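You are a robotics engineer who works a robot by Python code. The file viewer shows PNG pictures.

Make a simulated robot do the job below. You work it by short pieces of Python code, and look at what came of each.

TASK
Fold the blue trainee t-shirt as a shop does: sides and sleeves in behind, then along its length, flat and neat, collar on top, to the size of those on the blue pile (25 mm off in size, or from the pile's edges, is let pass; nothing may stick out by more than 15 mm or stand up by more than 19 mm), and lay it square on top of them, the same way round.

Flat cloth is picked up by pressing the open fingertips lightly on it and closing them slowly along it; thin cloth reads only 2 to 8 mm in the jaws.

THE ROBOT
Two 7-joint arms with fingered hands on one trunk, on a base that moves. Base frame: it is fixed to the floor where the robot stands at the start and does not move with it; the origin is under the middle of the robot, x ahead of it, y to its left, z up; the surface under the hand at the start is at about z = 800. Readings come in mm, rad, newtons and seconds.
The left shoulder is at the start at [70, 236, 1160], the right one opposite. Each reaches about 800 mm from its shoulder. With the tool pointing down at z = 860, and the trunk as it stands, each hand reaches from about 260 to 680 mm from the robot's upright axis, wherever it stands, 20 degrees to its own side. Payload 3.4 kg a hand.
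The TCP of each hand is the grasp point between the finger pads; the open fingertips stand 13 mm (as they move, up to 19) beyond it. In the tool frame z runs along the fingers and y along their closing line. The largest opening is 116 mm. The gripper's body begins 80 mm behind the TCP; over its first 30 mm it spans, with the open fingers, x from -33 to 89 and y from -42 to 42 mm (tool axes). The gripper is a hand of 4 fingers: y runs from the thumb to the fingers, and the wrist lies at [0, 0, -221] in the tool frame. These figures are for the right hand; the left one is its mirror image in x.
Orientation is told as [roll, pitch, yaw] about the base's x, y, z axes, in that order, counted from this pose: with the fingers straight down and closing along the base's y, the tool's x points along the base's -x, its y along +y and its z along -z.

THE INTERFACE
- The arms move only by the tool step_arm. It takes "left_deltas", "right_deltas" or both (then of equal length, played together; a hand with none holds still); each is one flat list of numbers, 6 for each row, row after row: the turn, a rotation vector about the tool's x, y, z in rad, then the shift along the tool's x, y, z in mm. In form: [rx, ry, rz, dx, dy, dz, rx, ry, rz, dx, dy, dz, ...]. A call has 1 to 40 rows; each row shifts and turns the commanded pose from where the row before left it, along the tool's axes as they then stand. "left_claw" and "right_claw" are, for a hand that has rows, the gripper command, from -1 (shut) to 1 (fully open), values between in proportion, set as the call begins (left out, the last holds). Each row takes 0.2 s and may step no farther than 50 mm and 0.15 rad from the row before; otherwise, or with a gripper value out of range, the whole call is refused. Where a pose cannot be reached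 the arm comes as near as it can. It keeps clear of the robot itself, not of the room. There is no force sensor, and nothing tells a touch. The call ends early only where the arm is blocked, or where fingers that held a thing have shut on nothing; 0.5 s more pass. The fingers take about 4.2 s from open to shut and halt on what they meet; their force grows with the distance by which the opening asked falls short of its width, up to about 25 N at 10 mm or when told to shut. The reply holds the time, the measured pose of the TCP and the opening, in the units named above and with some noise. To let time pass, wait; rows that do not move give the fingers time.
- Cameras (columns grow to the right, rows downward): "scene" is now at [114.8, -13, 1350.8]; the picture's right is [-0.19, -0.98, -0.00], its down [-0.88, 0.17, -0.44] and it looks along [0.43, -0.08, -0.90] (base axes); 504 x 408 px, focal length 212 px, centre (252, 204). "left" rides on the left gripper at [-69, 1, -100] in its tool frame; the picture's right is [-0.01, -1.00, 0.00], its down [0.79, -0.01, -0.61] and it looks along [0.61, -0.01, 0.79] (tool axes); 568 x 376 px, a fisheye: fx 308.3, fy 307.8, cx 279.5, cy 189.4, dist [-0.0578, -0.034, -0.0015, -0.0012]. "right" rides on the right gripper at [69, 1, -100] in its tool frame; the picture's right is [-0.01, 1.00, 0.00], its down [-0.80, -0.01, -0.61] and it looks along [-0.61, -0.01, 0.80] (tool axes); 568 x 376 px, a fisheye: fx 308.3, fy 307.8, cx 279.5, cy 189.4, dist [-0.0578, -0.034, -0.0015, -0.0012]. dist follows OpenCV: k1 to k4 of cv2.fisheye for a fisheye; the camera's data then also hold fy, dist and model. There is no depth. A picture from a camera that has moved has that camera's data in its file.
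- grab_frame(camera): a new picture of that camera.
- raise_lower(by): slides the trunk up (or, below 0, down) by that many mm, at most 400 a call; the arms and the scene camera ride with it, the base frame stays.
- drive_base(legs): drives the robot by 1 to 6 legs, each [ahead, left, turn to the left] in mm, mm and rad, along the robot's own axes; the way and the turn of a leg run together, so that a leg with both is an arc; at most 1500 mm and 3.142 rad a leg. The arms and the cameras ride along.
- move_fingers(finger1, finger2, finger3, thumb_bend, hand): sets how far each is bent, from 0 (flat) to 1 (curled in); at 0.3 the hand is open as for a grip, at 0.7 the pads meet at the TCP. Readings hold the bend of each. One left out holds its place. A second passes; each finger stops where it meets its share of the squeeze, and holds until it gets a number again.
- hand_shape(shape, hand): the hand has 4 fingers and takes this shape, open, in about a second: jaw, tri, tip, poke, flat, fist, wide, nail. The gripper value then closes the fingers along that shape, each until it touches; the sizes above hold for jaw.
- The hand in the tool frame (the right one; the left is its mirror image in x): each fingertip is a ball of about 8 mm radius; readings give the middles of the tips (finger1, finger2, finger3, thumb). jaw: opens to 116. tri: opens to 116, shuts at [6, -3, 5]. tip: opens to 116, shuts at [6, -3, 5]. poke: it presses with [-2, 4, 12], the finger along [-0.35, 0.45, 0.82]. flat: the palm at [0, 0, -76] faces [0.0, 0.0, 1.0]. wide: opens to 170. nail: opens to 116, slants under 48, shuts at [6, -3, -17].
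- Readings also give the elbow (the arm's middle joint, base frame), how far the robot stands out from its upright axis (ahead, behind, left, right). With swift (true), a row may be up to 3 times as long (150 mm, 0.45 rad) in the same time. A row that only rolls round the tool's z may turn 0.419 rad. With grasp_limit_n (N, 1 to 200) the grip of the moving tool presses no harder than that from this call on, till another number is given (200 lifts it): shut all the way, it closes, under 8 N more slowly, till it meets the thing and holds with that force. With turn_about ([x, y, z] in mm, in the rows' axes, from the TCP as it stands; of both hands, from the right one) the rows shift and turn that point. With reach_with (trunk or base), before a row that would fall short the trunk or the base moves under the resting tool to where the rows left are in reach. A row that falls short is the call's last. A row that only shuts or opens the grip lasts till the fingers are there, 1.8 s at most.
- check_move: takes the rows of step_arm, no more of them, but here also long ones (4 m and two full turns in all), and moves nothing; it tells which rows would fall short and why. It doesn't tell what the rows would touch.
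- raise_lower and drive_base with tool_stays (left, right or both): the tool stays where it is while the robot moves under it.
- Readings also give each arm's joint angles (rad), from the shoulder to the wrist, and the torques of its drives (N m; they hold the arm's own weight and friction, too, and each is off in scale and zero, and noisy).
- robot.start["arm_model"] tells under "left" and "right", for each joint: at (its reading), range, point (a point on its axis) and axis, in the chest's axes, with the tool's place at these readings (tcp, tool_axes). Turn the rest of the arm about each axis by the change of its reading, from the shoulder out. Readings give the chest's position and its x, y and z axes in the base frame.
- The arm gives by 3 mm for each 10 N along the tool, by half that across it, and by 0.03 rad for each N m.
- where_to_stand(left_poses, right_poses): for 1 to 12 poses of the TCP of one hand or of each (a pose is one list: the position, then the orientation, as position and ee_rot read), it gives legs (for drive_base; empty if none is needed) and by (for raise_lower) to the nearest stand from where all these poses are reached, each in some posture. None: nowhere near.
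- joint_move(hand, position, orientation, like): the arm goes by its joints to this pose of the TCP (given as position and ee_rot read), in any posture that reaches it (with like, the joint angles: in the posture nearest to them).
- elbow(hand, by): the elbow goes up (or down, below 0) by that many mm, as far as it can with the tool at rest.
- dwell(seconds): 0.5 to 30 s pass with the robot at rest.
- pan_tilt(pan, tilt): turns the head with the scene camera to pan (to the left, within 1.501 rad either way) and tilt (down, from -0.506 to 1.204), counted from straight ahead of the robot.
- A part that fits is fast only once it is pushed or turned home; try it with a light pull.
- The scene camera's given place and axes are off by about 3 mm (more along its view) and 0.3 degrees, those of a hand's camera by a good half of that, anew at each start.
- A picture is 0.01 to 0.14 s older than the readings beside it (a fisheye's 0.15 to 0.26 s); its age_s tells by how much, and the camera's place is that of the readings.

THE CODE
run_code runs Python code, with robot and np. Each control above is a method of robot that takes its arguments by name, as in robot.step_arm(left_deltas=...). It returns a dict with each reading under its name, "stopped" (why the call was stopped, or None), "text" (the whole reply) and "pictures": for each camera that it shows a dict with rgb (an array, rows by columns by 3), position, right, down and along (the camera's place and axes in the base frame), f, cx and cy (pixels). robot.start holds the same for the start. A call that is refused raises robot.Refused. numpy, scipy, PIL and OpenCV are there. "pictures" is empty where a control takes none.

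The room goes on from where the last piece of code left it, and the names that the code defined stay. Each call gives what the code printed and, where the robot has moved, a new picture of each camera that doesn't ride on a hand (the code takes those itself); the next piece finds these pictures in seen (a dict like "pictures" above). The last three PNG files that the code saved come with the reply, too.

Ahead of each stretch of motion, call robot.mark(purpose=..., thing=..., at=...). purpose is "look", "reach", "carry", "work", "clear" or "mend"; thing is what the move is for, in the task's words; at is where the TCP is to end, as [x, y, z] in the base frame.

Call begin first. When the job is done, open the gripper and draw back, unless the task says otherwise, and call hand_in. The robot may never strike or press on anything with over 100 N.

Request:
begin()

```text
The code runs in /workdir/runs/start0.
time_s: 0.0
left_position: [537.3, 77.6, 1054.1]
left_ee_rot: [0.002, 0.0, 0.002]
left_grip_width: 115.9
left_shape: jaw
left_bend: [0.3, 0.3, 0.3, 0.3]
left_fingertips: [[-19.6, 66.3, 4.9], [19.1, 65.9, 5.0], [18.7, -66.4, 5.7], [-18.9, -66.0, 5.0]]
left_joint angles: [1.855, 0.333, -1.63, 1.237, -1.33, 1.689, -0.66]
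left_joint torques: [13.85, 0.69, 5.39, -1.42, -0.03, 0.06, 0.03]
left_elbow: [328.0, 299.0, 1234.0]
right_position: [414.1, -301.8, 1114.2]
right_ee_rot: [0.0, 0.0, 0.002]
right_grip_width: 115.9
right_shape: jaw
right_bend: [0.3, 0.3, 0.3, 0.3]
right_fingertips: [[19.2, 66.0, 5.8], [-19.5, 65.8, 5.1], [-19.0, -66.0, 4.7], [18.5, -65.3, 4.8]]
right_joint angles: [-0.326, 2.178, 0.621, 1.873, 2.18, -1.592, -0.977]
right_joint torques: [8.4, 5.86, 5.16, -2.48, 0.01, -0.01, -0.03]
right_elbow: [146.0, -451.0, 1314.0]
trunk travel left (down, up): [-667.0, 273.0]
robot x, y, heading: [-0.2, 3.8, 0.002]
stands out: [630.0, 260.0, 360.0, 530.0]
chest position: [3.2, -1.0, 1160.3]
chest axes: [[1.0, 0.0, -0.0028], [0.0, 1.0, 0.0009], [0.0028, -0.0009, 1.0]]
head pan, tilt: [-0.192, 1.114]
at 0 s; pictures: scene
```

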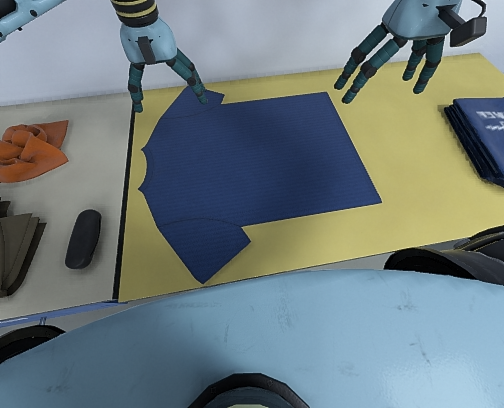

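```python
import numpy as np, cv2, json
from PIL import Image
print(robot.start.keys())
print(robot.start['text'])
def save(p,name,s=2):
    im=Image.fromarray(p['rgb']); im=im.resize((im.width*s,im.height*s),Image.LANCZOS); im.save(name)
P={}
for c in ['scene','left','right']:
    r=robot.grab_frame(camera=c)
    p=r['pictures'][c]; P[c]=p
    print(c,{k:v for k,v in p.items() if k!='rgb'})
    save(p,c+'.png',3 if c=='scene' else 2)
print(robot.start['arm_model'])
```

```text
dict_keys(['stopped', 'text', 'time_s', 'left_position', 'left_ee_rot', 'left_grip_width', 'left_shape', 'left_bend', 'left_fingertips', 'left_joint angles', 'left_joint torques', 'left_elbow', 'right_position', 'right_ee_rot', 'right_grip_width', 'right_shape', 'right_bend', 'right_fingertips', 'right_joint angles', 'right_joint torques', 'right_elbow', 'trunk travel left (down, up)', 'robot x, y, heading', 'stands out', 'chest position', 'chest axes', 'head pan, tilt', 'pictures', 'arm_model'])
time_s: 0.0
left_position: [537.3, 77.6, 1054.1]
left_ee_rot: [0.002, 0.0, 0.002]
left_grip_width: 115.9
left_shape: jaw
left_bend: [0.3, 0.3, 0.3, 0.3]
left_fingertips: [[-19.6, 66.3, 4.9], [19.1, 65.9, 5.0], [18.7, -66.4, 5.7], [-18.9, -66.0, 5.0]]
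left_joint angles: [1.855, 0.333, -1.63, 1.237, -1.33, 1.689, -0.66]
left_joint torques: [13.85, 0.69, 5.39, -1.42, -0.03, 0.06, 0.03]
left_elbow: [328.0, 299.0, 1234.0]
right_position: [414.1, -301.8, 1114.2]
right_ee_rot: [0.0, 0.0, 0.002]
right_grip_width: 115.9
right_shape: jaw
right_bend: [0.3, 0.3, 0.3, 0.3]
right_fingertips: [[19.2, 66.0, 5.8], [-19.5, 65.8, 5.1], [-19.0, -66.0, 4.7], [18.5, -65.3, 4.8]]
right_joint angles: [-0.326, 2.178, 0.621, 1.873, 2.18, -1.592, -0.977]
right_joint torques: [8.4, 5.86, 5.16, -2.48, 0.01, -0.01, -0.03]
right_elbow: [146.0, -451.0, 1314.0]
trunk travel left (down, up): [-667.0, 273.0]
robot x, y, heading: [-0.2, 3.8, 0.002]
stands out: [630.0, 260.0, 360.0, 530.0]
chest position: [3.2, -1.0, 1160.3]
chest axes: [[1.0, 0.0, -0.0028], [0.0, 1.0, 0.0009], [0.0028, -0.0009, 1.0]]
head pan, tilt: [-0.192, 1.114]
scene {'position': array([ 114.8,  -13. , 1350.8]), 'right': array([-1.905e-01, -9.817e-01, -3.000e-04]), 'down': array([-0.8823,  0.1714, -0.4384]), 'along': array([ 0.4305, -0.0832, -0.8988]), 'f': 211.7, 'cx': 252.0, 'cy': 204.0, 'age_s': 0.086}
left {'position': array([ 606.3,   77.3, 1155.2]), 'right': array([ 0.0098, -0.9999, -0.0013]), 'down': array([-0.7945, -0.0086,  0.6072]), 'along': array([-0.6072, -0.0049, -0.7945]), 'f': 308.3, 'cx': 279.5, 'cy': 189.4, 'fy': 307.8, 'dist': array([-0.0578, -0.034 , -0.0015, -0.0012]), 'model': 'fisheye', 'age_s': 0.182}
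right {'position': array([ 345.2, -300.5, 1215. ]), 'right': array([8.8e-03, 1.0e+00, 9.0e-04]), 'down': array([ 0.7952, -0.0075,  0.6064]), 'along': array([ 0.6064, -0.0046, -0.7952]), 'f': 308.3, 'cx': 279.5, 'cy': 189.4, 'fy': 307.8, 'dist': array([-0.0578, -0.034 , -0.0015, -0.0012]), 'model': 'fisheye', 'age_s': 0.225}
{'left': {'at': [1.85494, 0.33371, -1.62996, 1.23709, -1.32977, 1.68948, -0.65939], 'range': [[-1.15192, 2.96706], [-0.40143, 2.56563], [-2.56563, 2.56563], [0.03491, 2.51327], [-2.86234, 2.86234], [-2.00713, 2.00713], [-3.00197, 3.00197]], 'point': [[66.8, 170.2, 0.1], [66.8, 237.1, 0.1], [141.1, 264.0, 22.0], [324.1, 299.7, 74.2], [404.7, 241.3, 92.9], [530.3, 79.6, 118.1], [530.6, 79.5, 63.1]], 'axis': [[0.0, -1.0, 0.0009], [-0.283, 0.0008, 0.9591], [-0.9062, -0.3278, -0.2671], [0.2639, 0.0551, -0.963], [-0.609, 0.7837, -0.1221], [0.7894, 0.6139, 0.0035], [-0.005, 0.0007, 1.0]], 'slides': [False, False, False, False, False, False, False], 'tcp': [531.5, 79.4, -103.3], 'tool_axes': [[-1.0, -0.0016, -0.005], [-0.0016, 1.0, -0.0007], [0.005, -0.0007, -1.0]]}, 'right': {'at': [-0.32568, 2.17747, 0.62064, 1.87221, 2.17974, -1.59226, -0.97669], 'range': [[-1.15192, 2.96706], [-0.40143, 2.56563], [-2.56563, 2.56563], [0.03491, 2.51327], [-2.86234, 2.86234], [-2.00713, 2.00713], [-3.00197, 3.00197]], 'point': [[66.8, -168.2, 0.4], [66.8, -235.1, 0.5], [81.6, -302.4, 44.9], [142.7, -450.1, 154.1], [235.9, -415.4, 173.0], [406.7, -299.7, 178.2], [407.0, -299.7, 123.2]], 'axis': [[0.0, -1.0, 0.0009], [-0.9483, 0.0003, 0.3173], [0.1809, -0.8211, 0.5413], [-0.3394, 0.4645, 0.818], [0.8278, 0.5605, 0.0252], [0.5606, -0.8281, 0.0036], [0.0051, -0.0009, -1.0]], 'slides': [False, False, False, False, False, False, False], 'tcp': [407.9, -299.9, -43.2], 'tool_axes':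 [[-1.0, -0.0009, -0.0051], [-0.0009, 1.0, -0.0009], [0.0051, -0.0009, -1.0]]}}
at 0 s; pictures: scene.png, left.png, right.png
```

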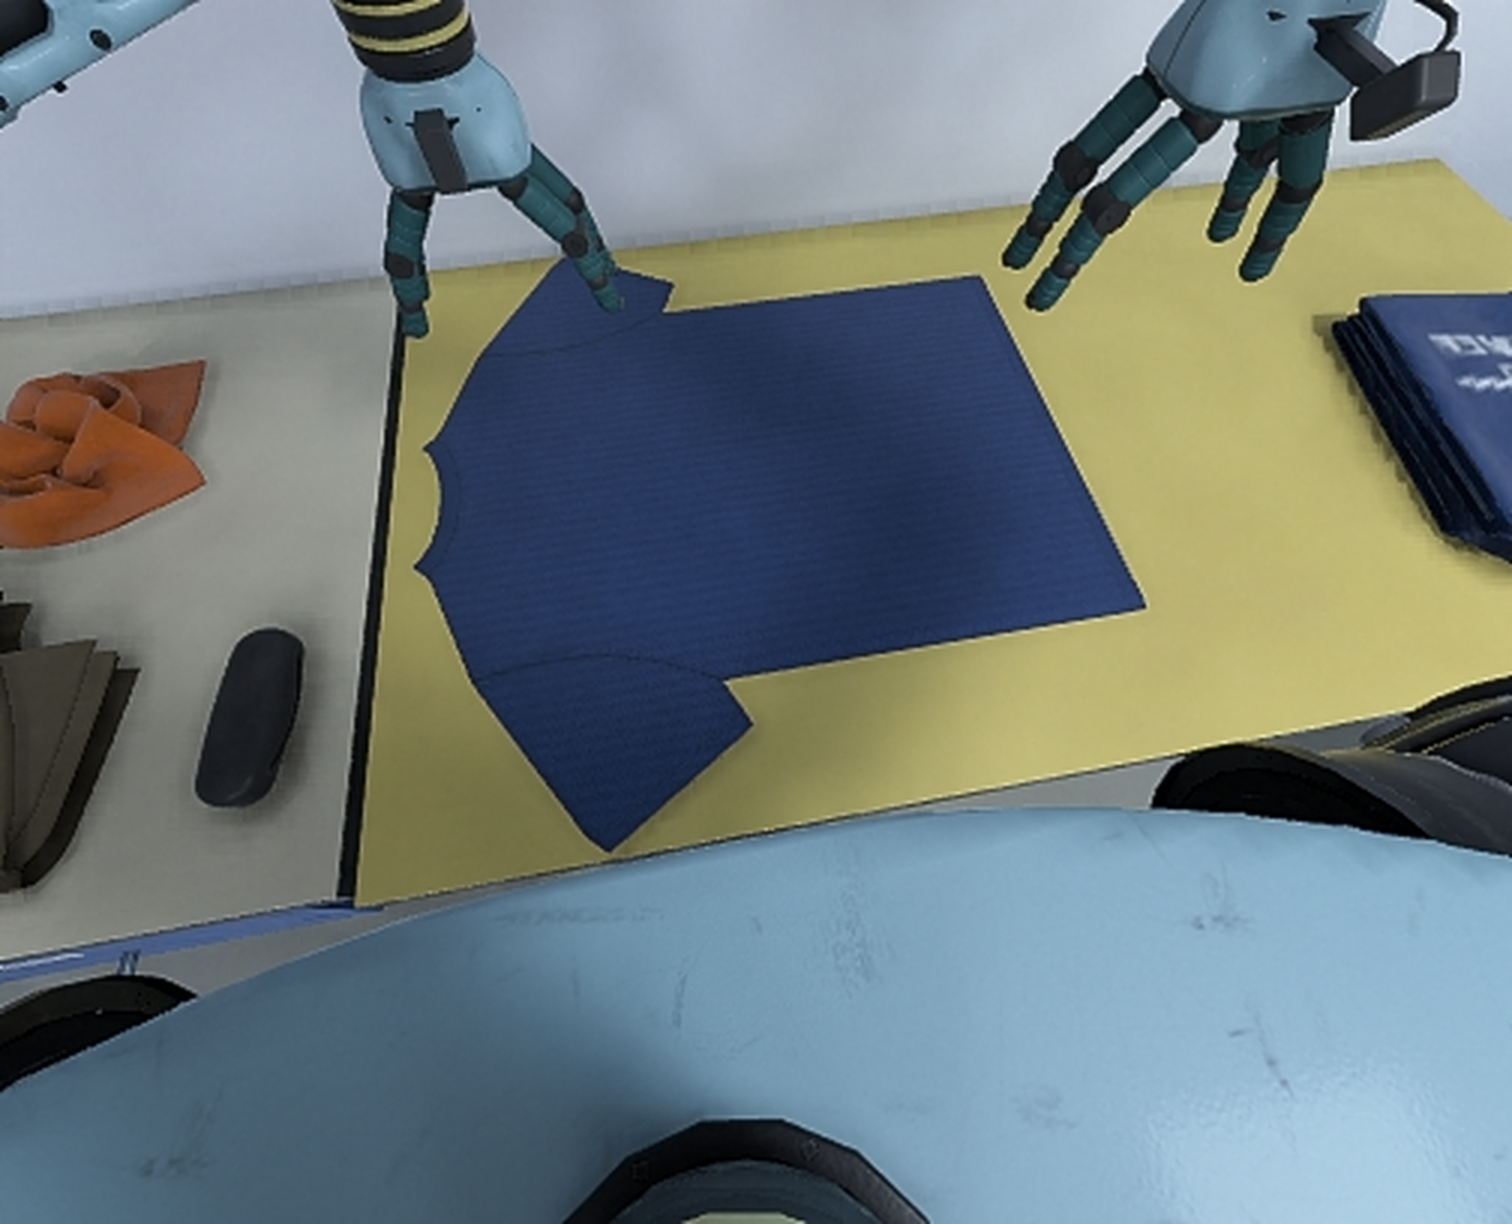

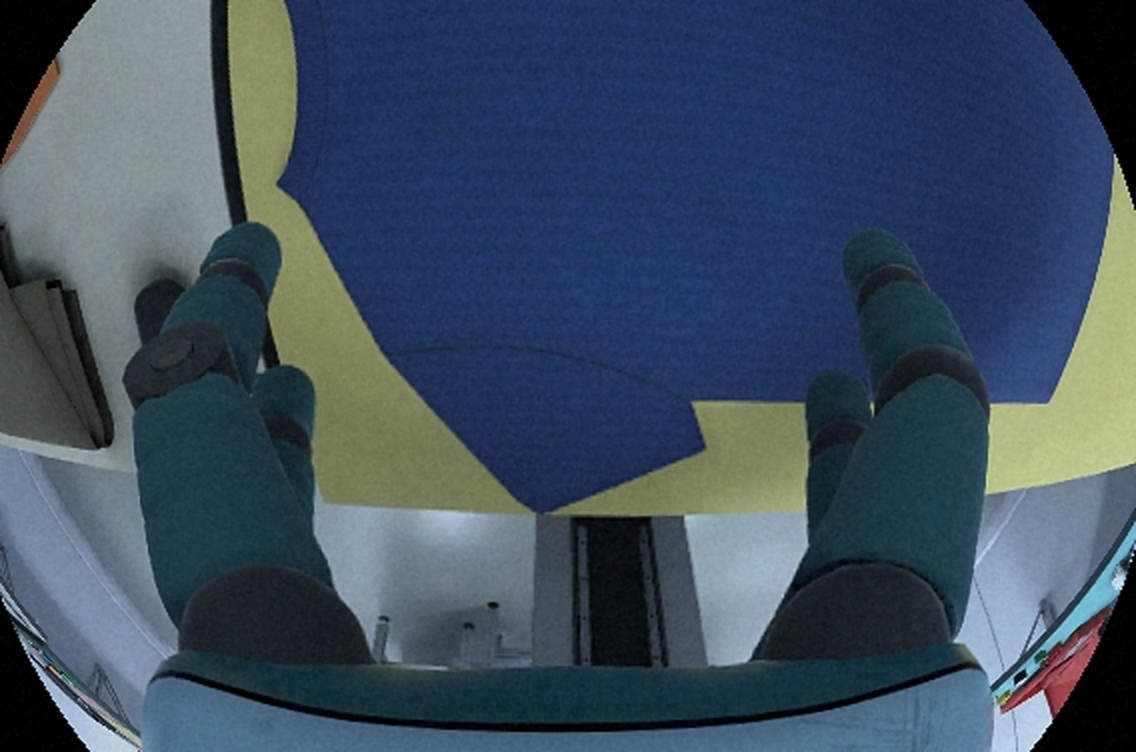

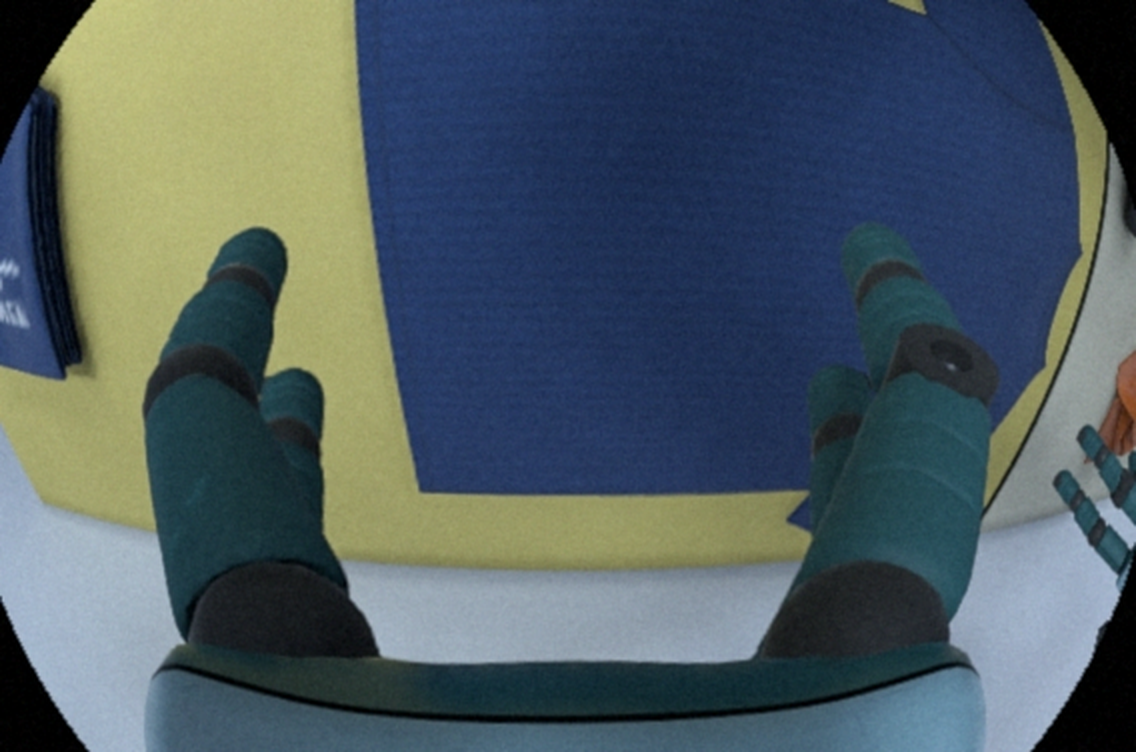

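```python
def ray(p,u,v):
    if p.get('model')=='fisheye':
        K=np.array([[p['f'],0,p['cx']],[0,p['fy'],p['cy']],[0,0,1]])
        x,y=cv2.fisheye.undistortPoints(np.array([[[u,v]]],float),K,np.array(p['dist'],float))[0,0]
    else:
        x=(u-p['cx'])/p['f']; y=(v-p['cy'])/p['f']
    d=np.array(p['along'])+x*np.array(p['right'])+y*np.array(p['down'])
    return d/np.linalg.norm(d)
def hit(p,u,v,z=800):
    d=ray(p,u,v); o=np.array(p['position']); return o+d*(z-o[2])/d[2]
def proj(p,X):
    X=np.asarray(X,float); D=X-np.array(p['position'])
    x=D@np.array(p['right']); y=D@np.array(p['down']); z=D@np.array(p['along'])
    if p.get('model')=='fisheye':
        r=np.hypot(x,y)+1e-9; th=np.arctan2(r,z); k=p['dist']
        td=th*(1+k[0]*th**2+k[1]*th**4+k[2]*th**6+k[3]*th**8)
        u=p['cx']+p['f']*td*x/r; v=p['cy']+p['fy']*td*y/r
        bad=th>1.25
    else:
        zz=np.where(z>1,z,1); u=p['cx']+p['f']*x/zz; v=p['cy']+p['f']*y/zz; bad=z<=1
    return np.where(bad,-1000,u),np.where(bad,-1000,v)
def ortho(p,name=None,z=800,xr=(100,900),yr=(-900,400),s=1.0,grid=50,marks=()):
    # top view: up = +x, left = +y
    xs=np.arange(xr[1],xr[0],-1/s); ys=np.arange(yr[1],yr[0],-1/s)
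    Y,X=np.meshgrid(ys,xs); W=np.stack([X,Y,np.full_like(X,z)],-1)
    u,v=proj(p,W)
    im=cv2.remap(p['rgb'],u.astype(np.float32),v.astype(np.float32),cv2.INTER_CUBIC)
    if grid:
        ov=im.copy()
        for x in range(int(np.ceil(xr[0]/grid)*grid),xr[1]+1,grid):
            r=int(round((xr[1]-x)*s)); cv2.line(ov,(0,r),(im.shape[1],r),(255,255,255),1)
        for y in range(int(np.ceil(yr[0]/grid)*grid),yr[1]+1,grid):
            c=int(round((yr[1]-y)*s)); cv2.line(ov,(c,0),(c,im.shape[0]),(255,255,255),1)
        im=cv2.addWeighted(ov,0.22,im,0.78,0)
        for x in range(int(np.ceil(xr[0]/grid)*grid),xr[1]+1,grid):
            cv2.putText(im,str(x),(2,int((xr[1]-x)*s)-2),0,0.4,(255,60,60),1)
        for y in range(int(np.ceil(yr[0]/grid)*grid),yr[1]+1,grid):
            cv2.putText(im,str(y),(int((yr[1]-y)*s)+2,12),0,0.4,(255,60,60),1)
    for m in marks:
        cv2.circle(im,(int((yr[1]-m[1])*s),int((xr[1]-m[0])*s)),3,(255,0,255),1)
    if name: Image.fromarray(im).save(name)
    return im
P0=dict(P)
ortho(P['scene'],'o0.png',xr=(100,850),yr=(-900,400),s=1.1)
robot.mark(purpose='look',thing='blue pile',at=[414,-302,1114])
r=robot.pan_tilt(pan=-0.85,tilt=1.0)
print(r['text'])
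p=robot.grab_frame(camera='scene')['pictures']['scene']; P1=p
save(p,'scene1.png',3)
ortho(p,'o1.png',xr=(100,850),yr=(-1200,100),s=1.1)
```

```text
time_s: 1.4
left_position: [537.2, 78.0, 1053.9]
left_ee_rot: [0.002, 0.002, 0.002]
left_grip_width: 115.9
left_shape: jaw
left_bend: [0.3, 0.3, 0.3, 0.3]
left_fingertips: [[-19.6, 66.3, 4.9], [19.1, 65.9, 5.0], [18.7, -66.4, 5.7], [-18.9, -66.0, 5.0]]
left_joint angles: [1.855, 0.335, -1.63, 1.237, -1.33, 1.691, -0.66]
left_joint torques: [14.35, 0.46, 5.54, -1.61, -0.05, 0.08, 0.02]
left_elbow: [328.0, 299.0, 1234.0]
right_position: [414.6, -301.6, 1114.5]
right_ee_rot: [0.002, 0.002, 0.002]
right_grip_width: 115.9
right_shape: jaw
right_bend: [0.3, 0.3, 0.3, 0.3]
right_fingertips: [[19.2, 66.0, 5.8], [-19.5, 65.8, 5.1], [-19.0, -66.0, 4.7], [18.5, -65.3, 4.8]]
right_joint angles: [-0.328, 2.18, 0.621, 1.869, 2.182, -1.592, -0.977]
right_joint torques: [8.25, 5.68, 5.16, -2.37, 0.01, -0.01, -0.05]
right_elbow: [147.0, -451.0, 1314.0]
trunk travel left (down, up): [-667.0, 273.0]
robot x, y, heading: [-0.2, 3.8, 0.002]
stands out: [630.0, 260.0, 360.0, 530.0]
chest position: [3.2, -1.0, 1160.3]
chest axes: [[1.0, 0.0, -0.0028], [0.0, 1.0, 0.0009], [0.0028, -0.0009, 1.0]]
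head pan, tilt: [-0.848, 1.0]
at 1 s; pictures: scene, o0.png, scene1.png, o1.png
```

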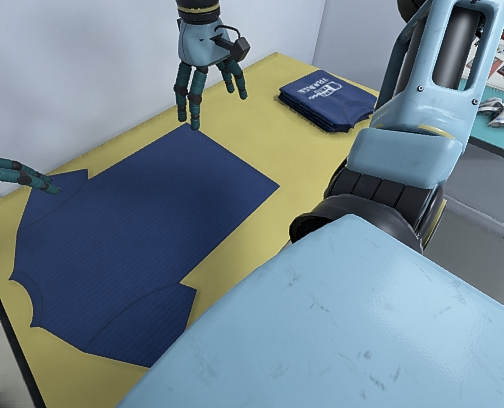

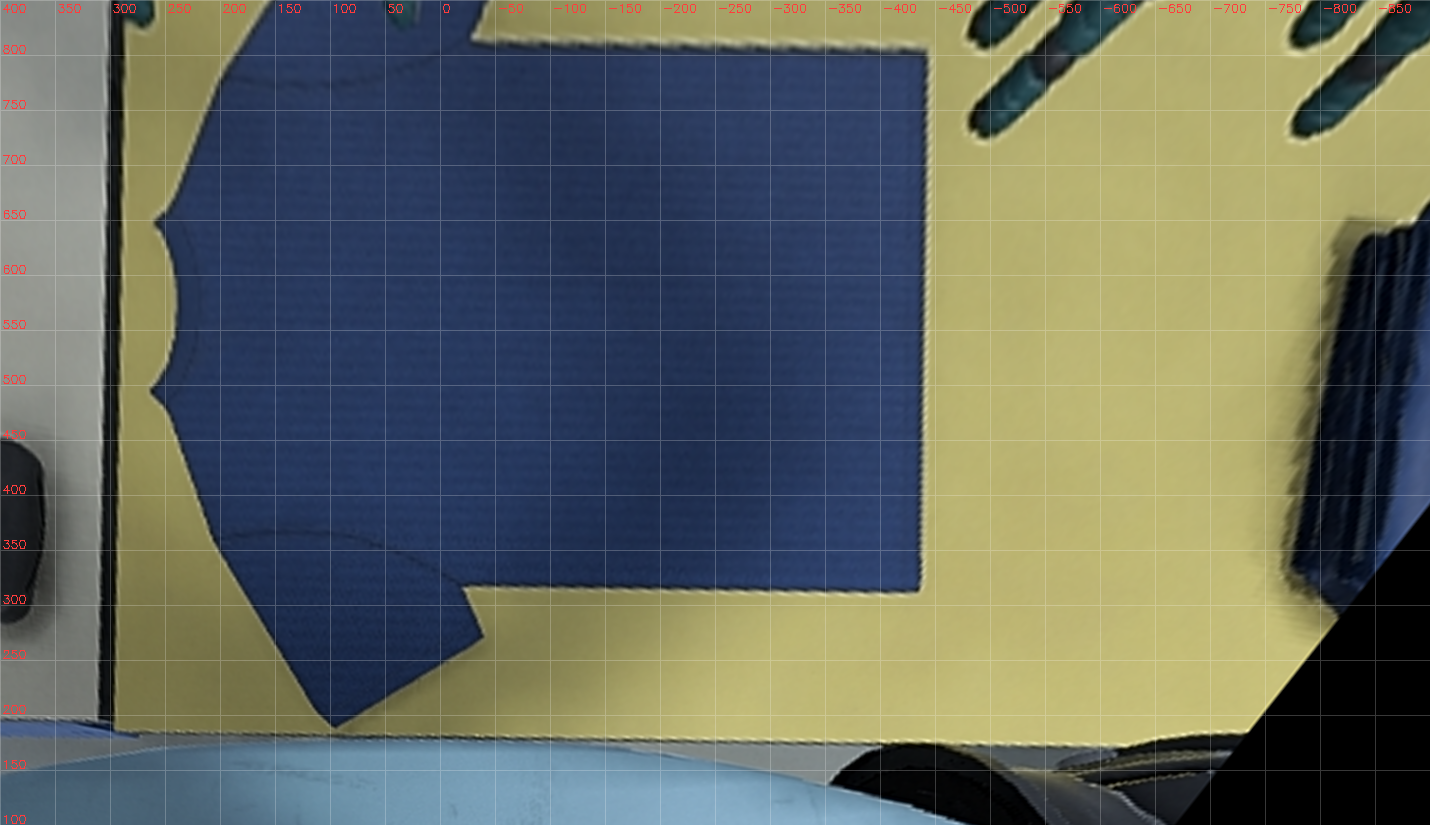

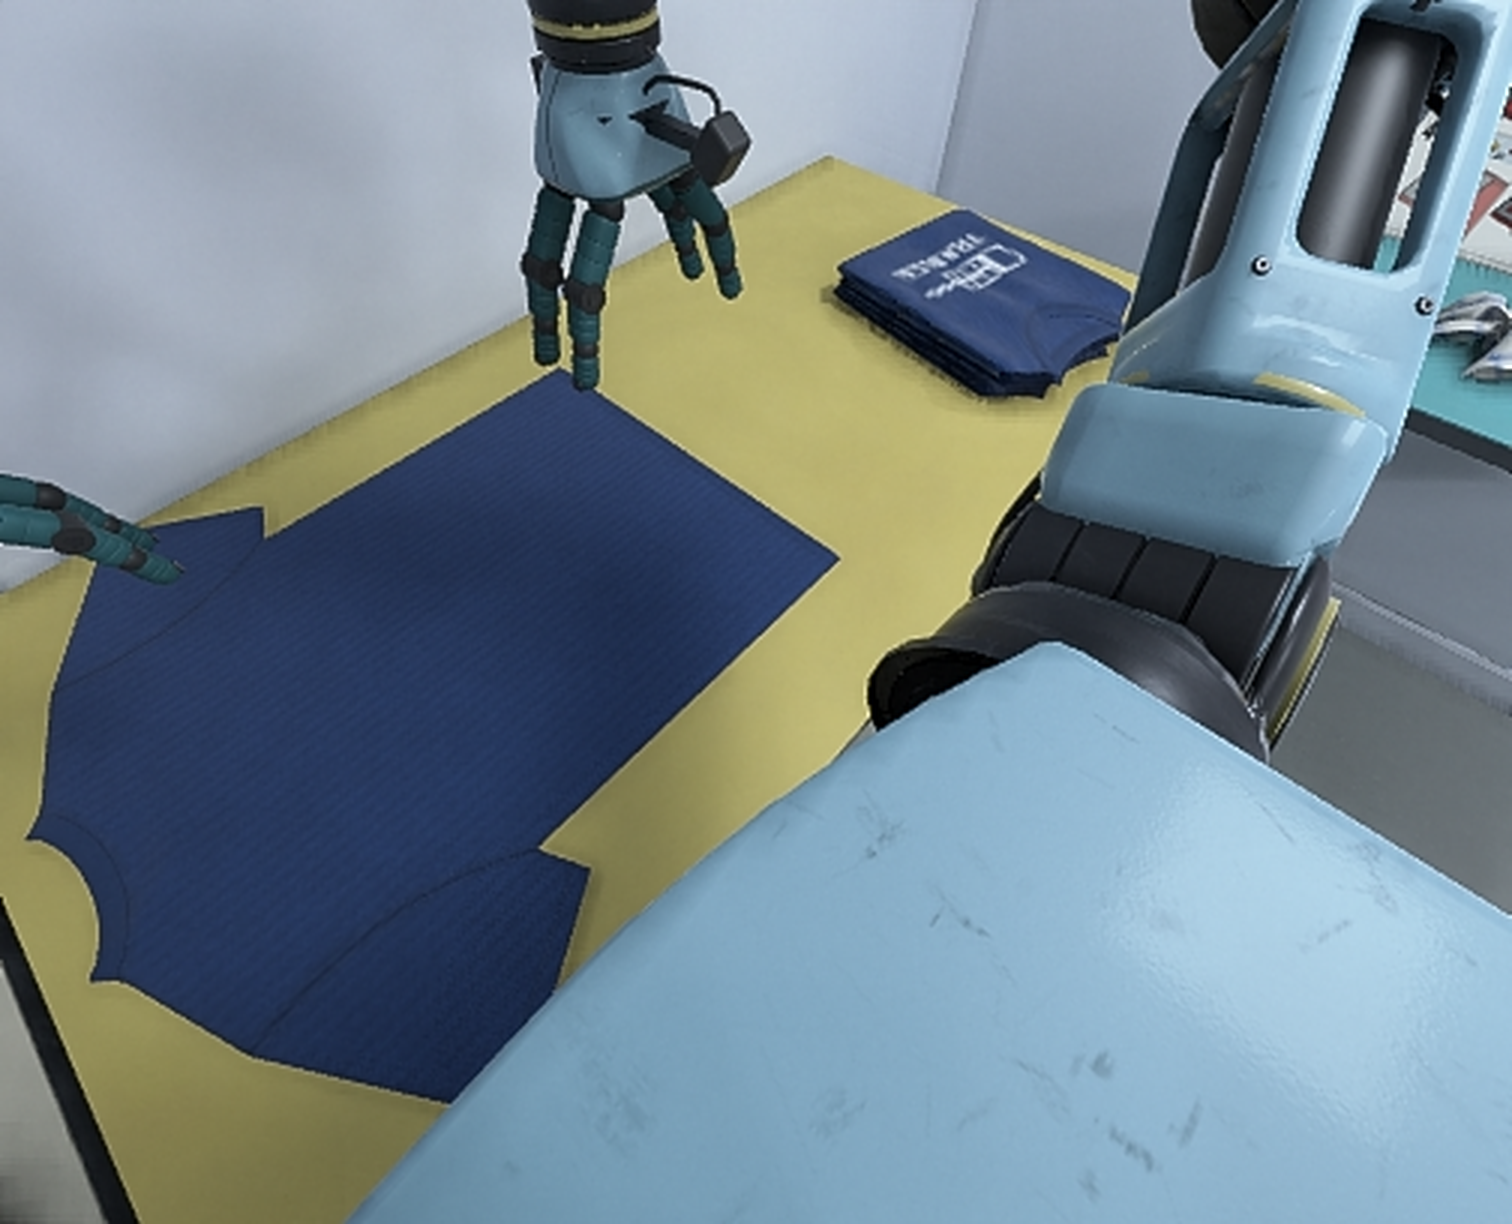

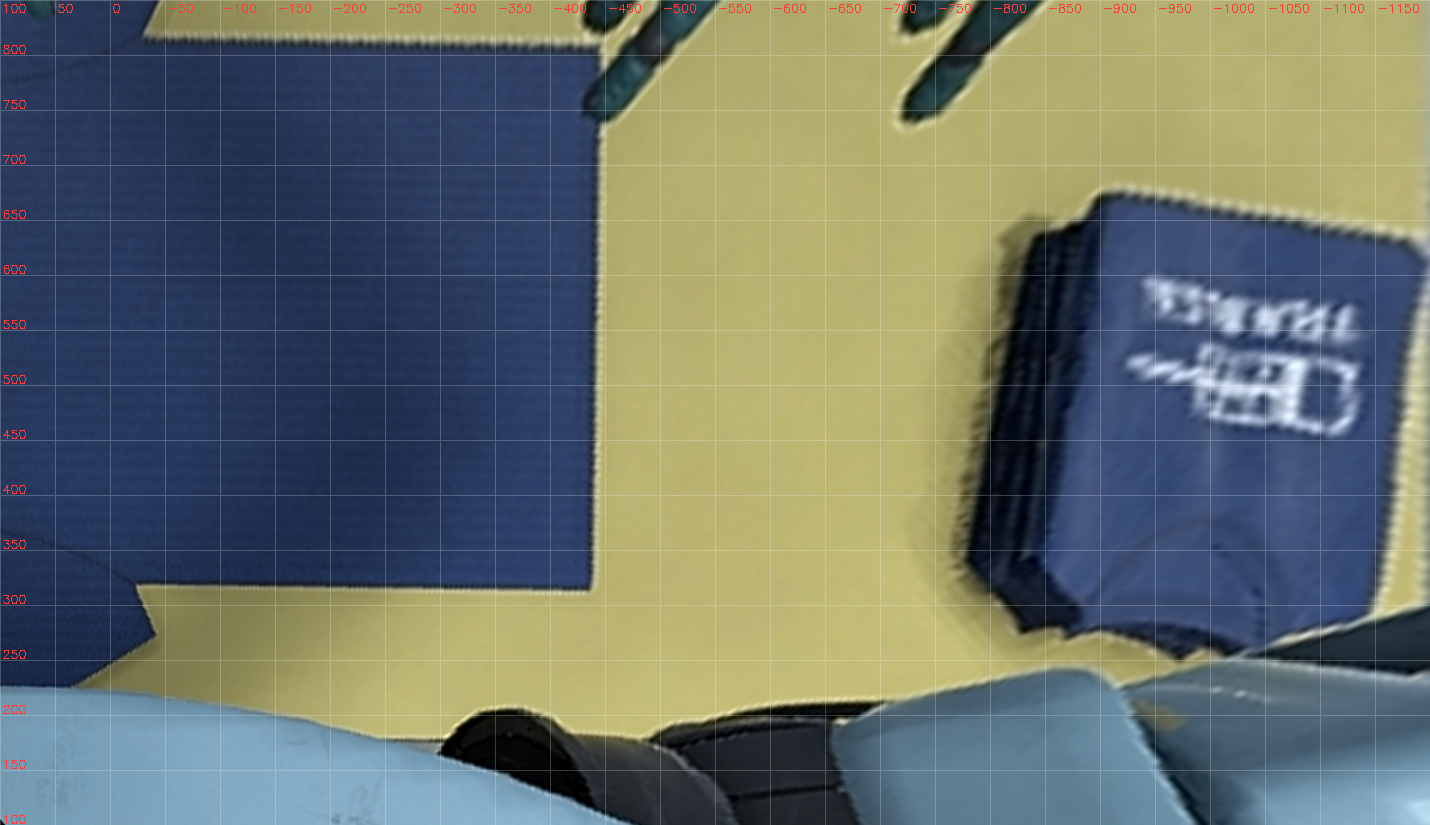

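```python
def tri(obs):
    A=np.zeros((3,3)); b=np.zeros(3)
    for p,u,v in obs:
        d=ray(p,u,v); M=np.eye(3)-np.outer(d,d); A+=M; b+=M@np.array(p['position'])
    X=np.linalg.solve(A,b)
    res=[np.linalg.norm(np.cross(X-np.array(p['position']),ray(p,u,v))) for p,u,v in obs]
    return X.round(1),np.round(res,1)
f3=lambda u,v:((u+.5)/3-.5,(v+.5)/3-.5)
f2=lambda u,v:((u+.5)/2-.5,(v+.5)/2-.5)
S,L,R=P0['scene'],P0['left'],P0['right']
print('near hem',tri([(S,*f3(1146,606)),(P1,*f3(840,558)),(L,*f2(1049,402))]))
print('far hem',tri([(S,*f3(981,276)),(P1,*f3(559,367)),(R,*f2(420,491))]))
print('near sleeve tip',tri([(S,*f3(609,852)),(L,*f2(541,514))]))
print('near sleeve low',tri([(S,*f3(753,723)),(L,*f2(706,449)),(P1,*f3(590,869))]))
print('near armpit',tri([(S,*f3(725,680)),(L,*f2(693,401)),(P1,*f3(539,849))]))
print('collar near',tri([(S,*f3(414,568)),(L,*f2(276,184)),(P1,*f3(91,980))]))
print('far sleeve low',tri([(S,*f3(673,284)),(R,*f2(787,519)),(P1,*f3(263,507))]))
a=ortho(S,xr=(150,1050),yr=(-500,350),s=1.0)
b=ortho(R,xr=(150,1050),yr=(-1200,350),s=1.0,name='oR.png')
Image.fromarray(a).save('oS.png')
im=Image.fromarray(P1['rgb'][55:145,265:385]).resize((1440,1080),Image.BICUBIC); im.save('pile.png')
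```

```text
near hem (array([ 313.9, -435.5,  804.1]), array([2.4, 1.9, 4.2]))
far hem (array([ 813.4, -448.9,  792.8]), array([1.6, 2.7, 1.1]))
near sleeve tip (array([188.4,  92.3, 804.9]), array([2.4, 2.4]))
near sleeve low (array([270.6, -41.2, 806.8]), array([1.8, 1.9, 0.3]))
near armpit (array([316.5, -23.7, 802.1]), array([1.6, 2.2, 0.7]))
collar near (array([493.8, 261.9, 801. ]), array([1.5, 0.5, 1.4]))
far sleeve low (array([860.9, -49. , 801.8]), array([1.5, 0.3, 1.7]))
at 1 s; pictures: oR.png, oS.png, pile.png
```

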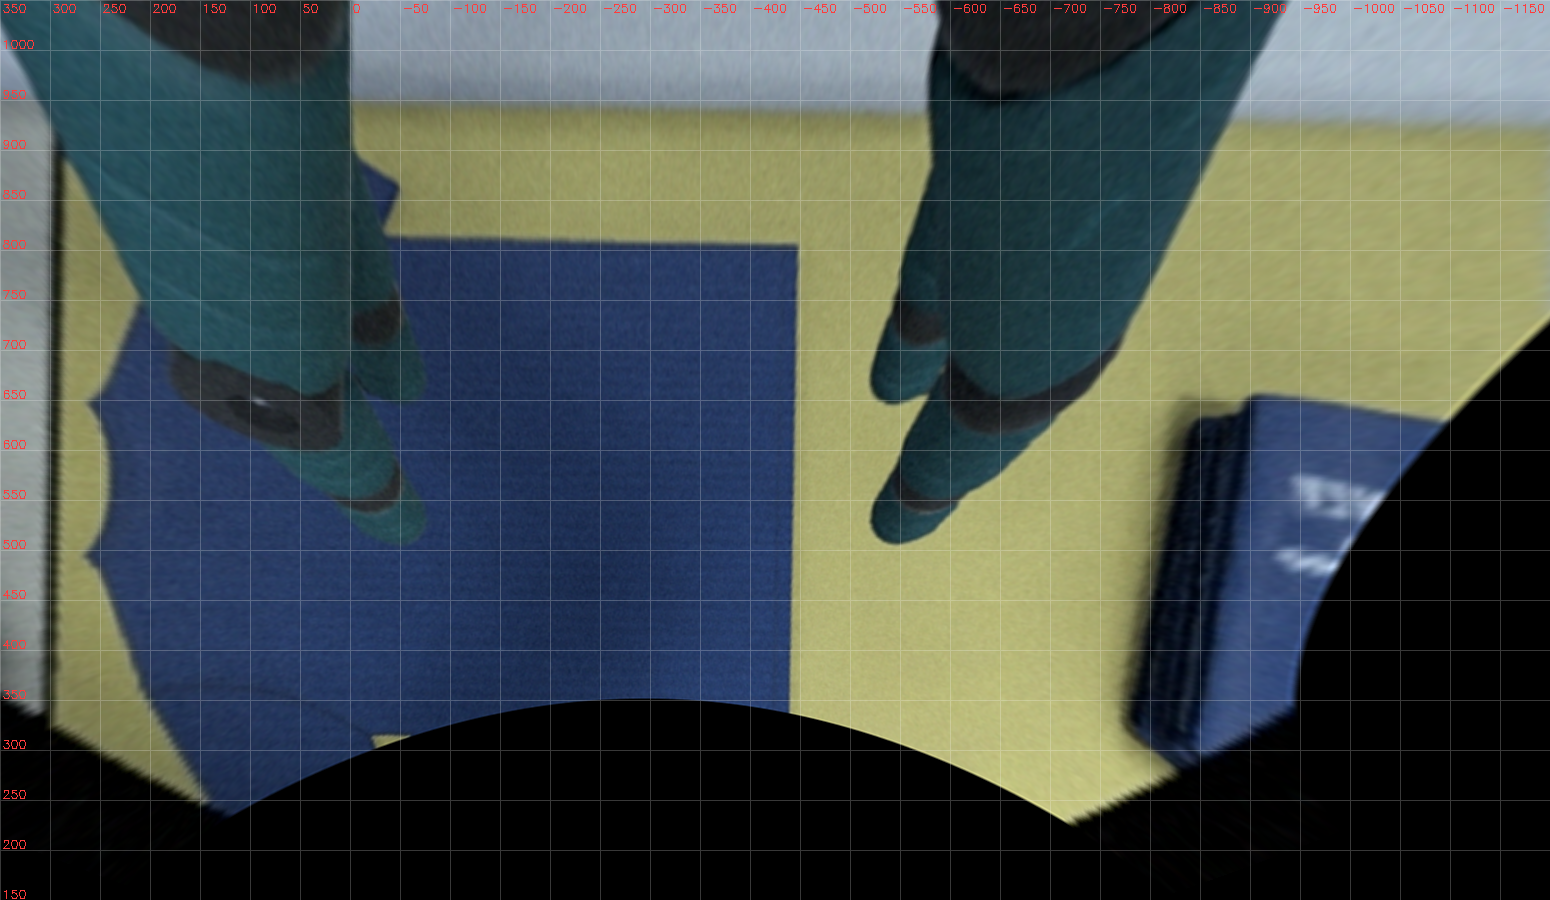

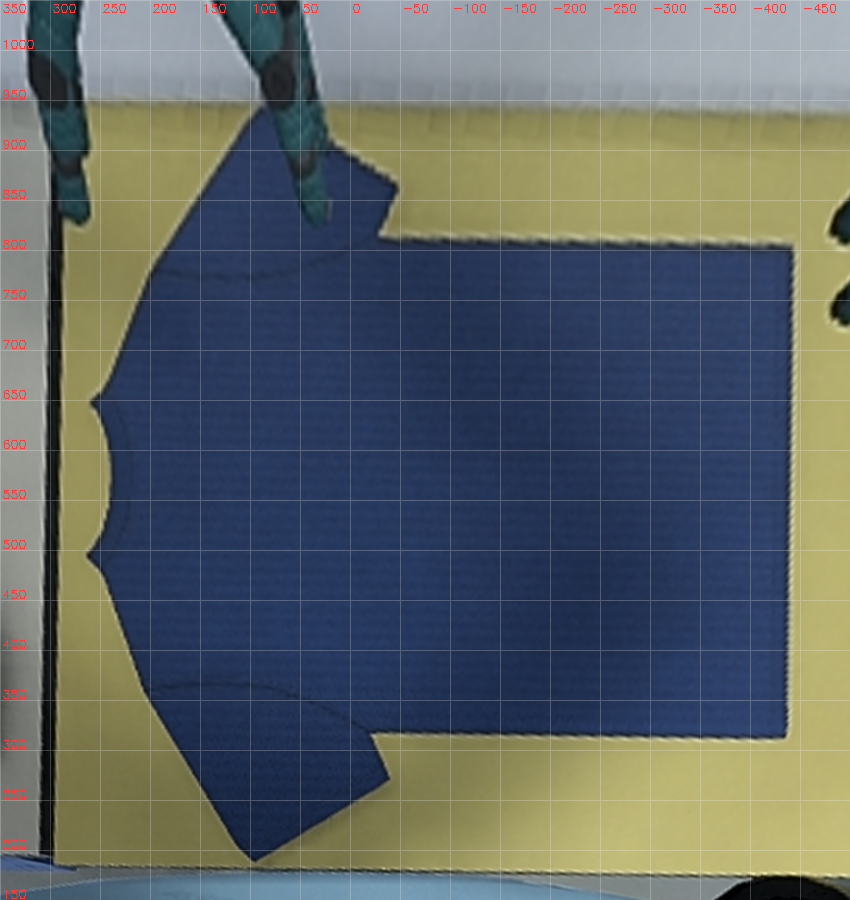

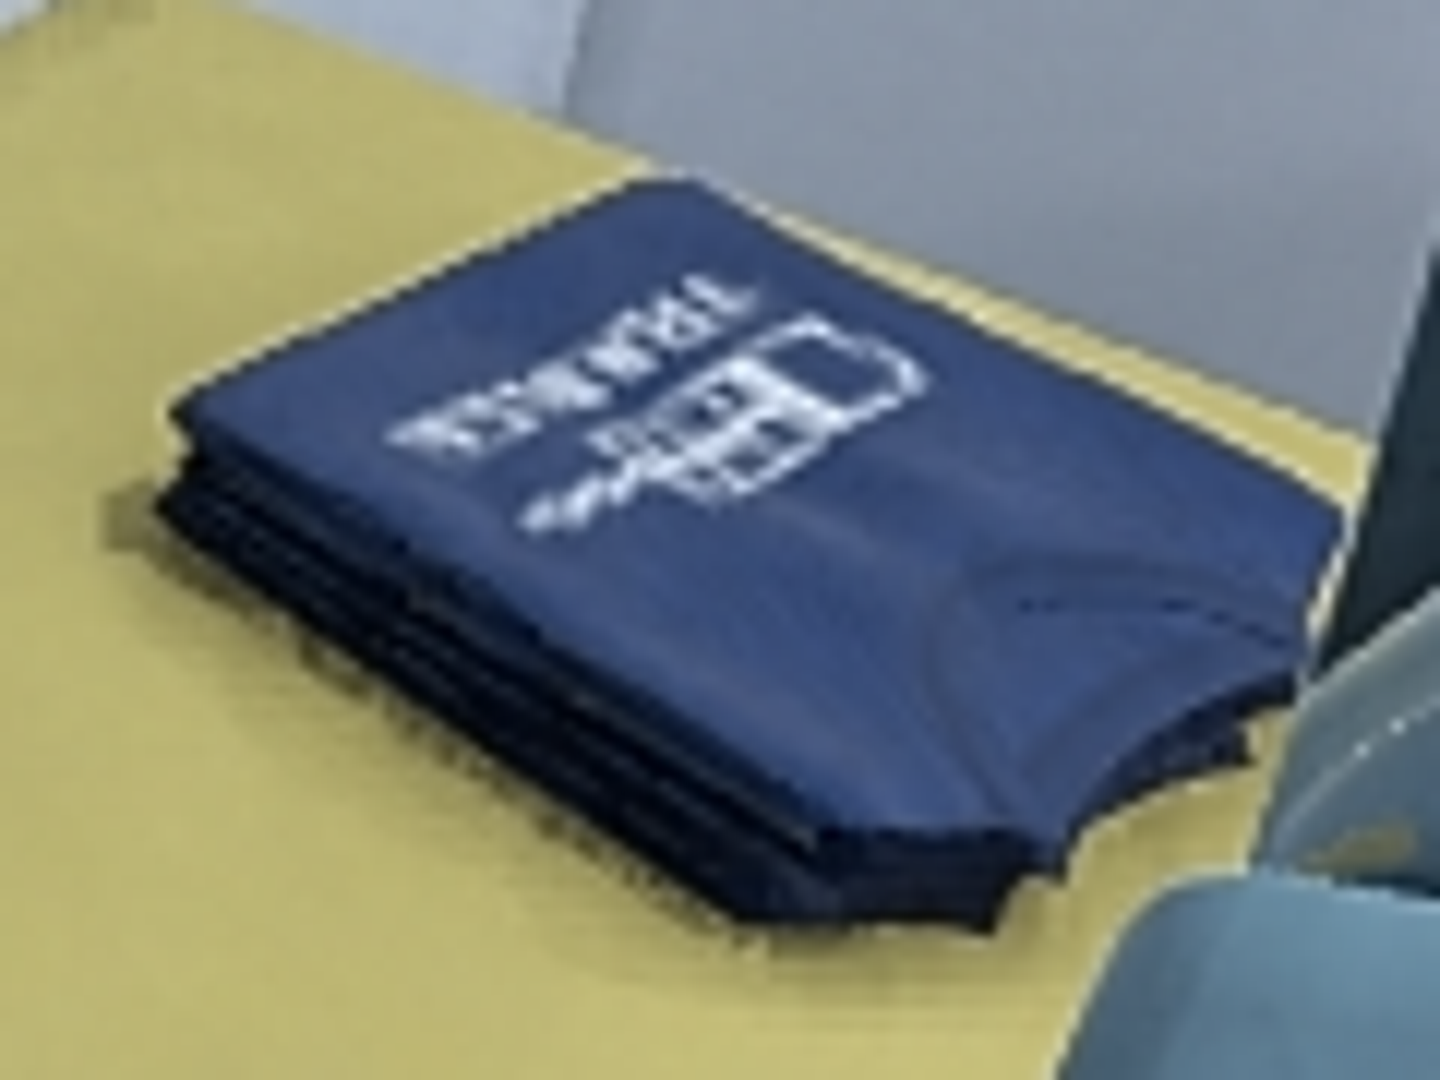

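```python
import time
g=lambda u,v:(265+(u+.5)/12-.5,55+(v+.5)/12-.5)
print('pile far-left top',tri([(P1,*g(170,412)),(R,*f2(64,379))]))
print('pile far-left bottom',tri([(P1,*g(152,510)),(R,*f2(81,363))]))
for z in (840,845,850):
    pts={k:hit(P1,*g(*uv),z) for k,uv in dict(FL=(170,412),FR=(665,165),NL=(820,832),NR=(1345,515),CL=(1060,850),CR=(1310,660)).items()}
    print(z,{k:v[:2].round() for k,v in pts.items()},'w',np.linalg.norm(pts['FL']-pts['FR']).round(),np.linalg.norm(pts['NL']-pts['NR']).round(),'len',np.linalg.norm((pts['FL']+pts['FR']-pts['CL']-pts['CR'])/2).round())
print('bottom',hit(P1,*g(152,510)),hit(P1,*g(745,925)),hit(P1,*g(995,935)))
# column: centre strip lies at y~2
for uv in [(612,525),(624,660)]:
    d=ray(L,*f2(*uv)); o=L['position']; print('col',o+d*(1.5-o[1])/d[1], d)
for uv in [(538,525),(684,525),(533,660),(705,660)]:
    d=ray(L,*f2(*uv)); o=L['position']; print(uv,[ (o+d*(x-o[0])/d[0]).round() for x in (50,0,-50)])
im=Image.fromarray(L['rgb'][235:345,130:440]).resize((1550,550),Image.BICUBIC); im=Image.fromarray((255*(np.array(im)/255.)**0.6).astype(np.uint8)); im.save('col.png')
ortho(P1,'pileo.png',z=845,xr=(200,720),yr=(-1200,-700),s=2)
```

```text
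pile far-left top (array([ 601.3, -795.9,  870.9]), array([2.6, 2.6]))
pile far-left bottom (array([ 619.9, -819.3,  817.8]), array([3.1, 3.1]))
840 {'FL': array([ 631., -838.]), 'FR': array([  591., -1119.]), 'NL': array([ 327., -781.]), 'NR': array([  276., -1063.]), 'CL': array([ 265., -824.]), 'CR': array([ 248., -973.])} w 284.0 286.0 len 364.0
845 {'FL': array([ 626., -830.]), 'FR': array([  587., -1109.]), 'NL': array([ 324., -774.]), 'NR': array([  274., -1053.]), 'CL': array([ 263., -817.]), 'CR': array([ 247., -964.])} w 281.0 284.0 len 360.0
850 {'FL': array([ 621., -823.]), 'FR': array([  582., -1099.]), 'NL': array([ 322., -767.]), 'NR': array([  272., -1044.]), 'CL': array([ 262., -809.]), 'CR': array([ 245., -955.])} w 279.0 281.0 len 357.0
bottom [ 635.49403601 -839.22361782  800.        ] [ 338.27781522 -777.9312911   800.        ] [ 273.2295187  -828.68323899  800.        ]
col [-36.03431172   1.5        635.04395388] [-0.77389602 -0.09132521 -0.62669343]
col [ -6.81864379   1.5        855.76790493] [-0.89307253 -0.11041076 -0.4361547 ]
(538, 525) [array([ 50.,  97., 705.]), array([  0.,  99., 665.]), array([-50., 101., 624.])]
(684, 525) [array([ 50., -73., 707.]), array([  0., -87., 667.]), array([ -50., -101.,  626.])]
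(533, 660) [array([ 50.,  98., 883.]), array([  0., 100., 858.]), array([-50., 102., 834.])]
(705, 660) [array([ 50., -74., 889.]), array([  0., -87., 865.]), array([ -50., -101.,  841.])]
at 1 s; pictures: col.png, pileo.png
```

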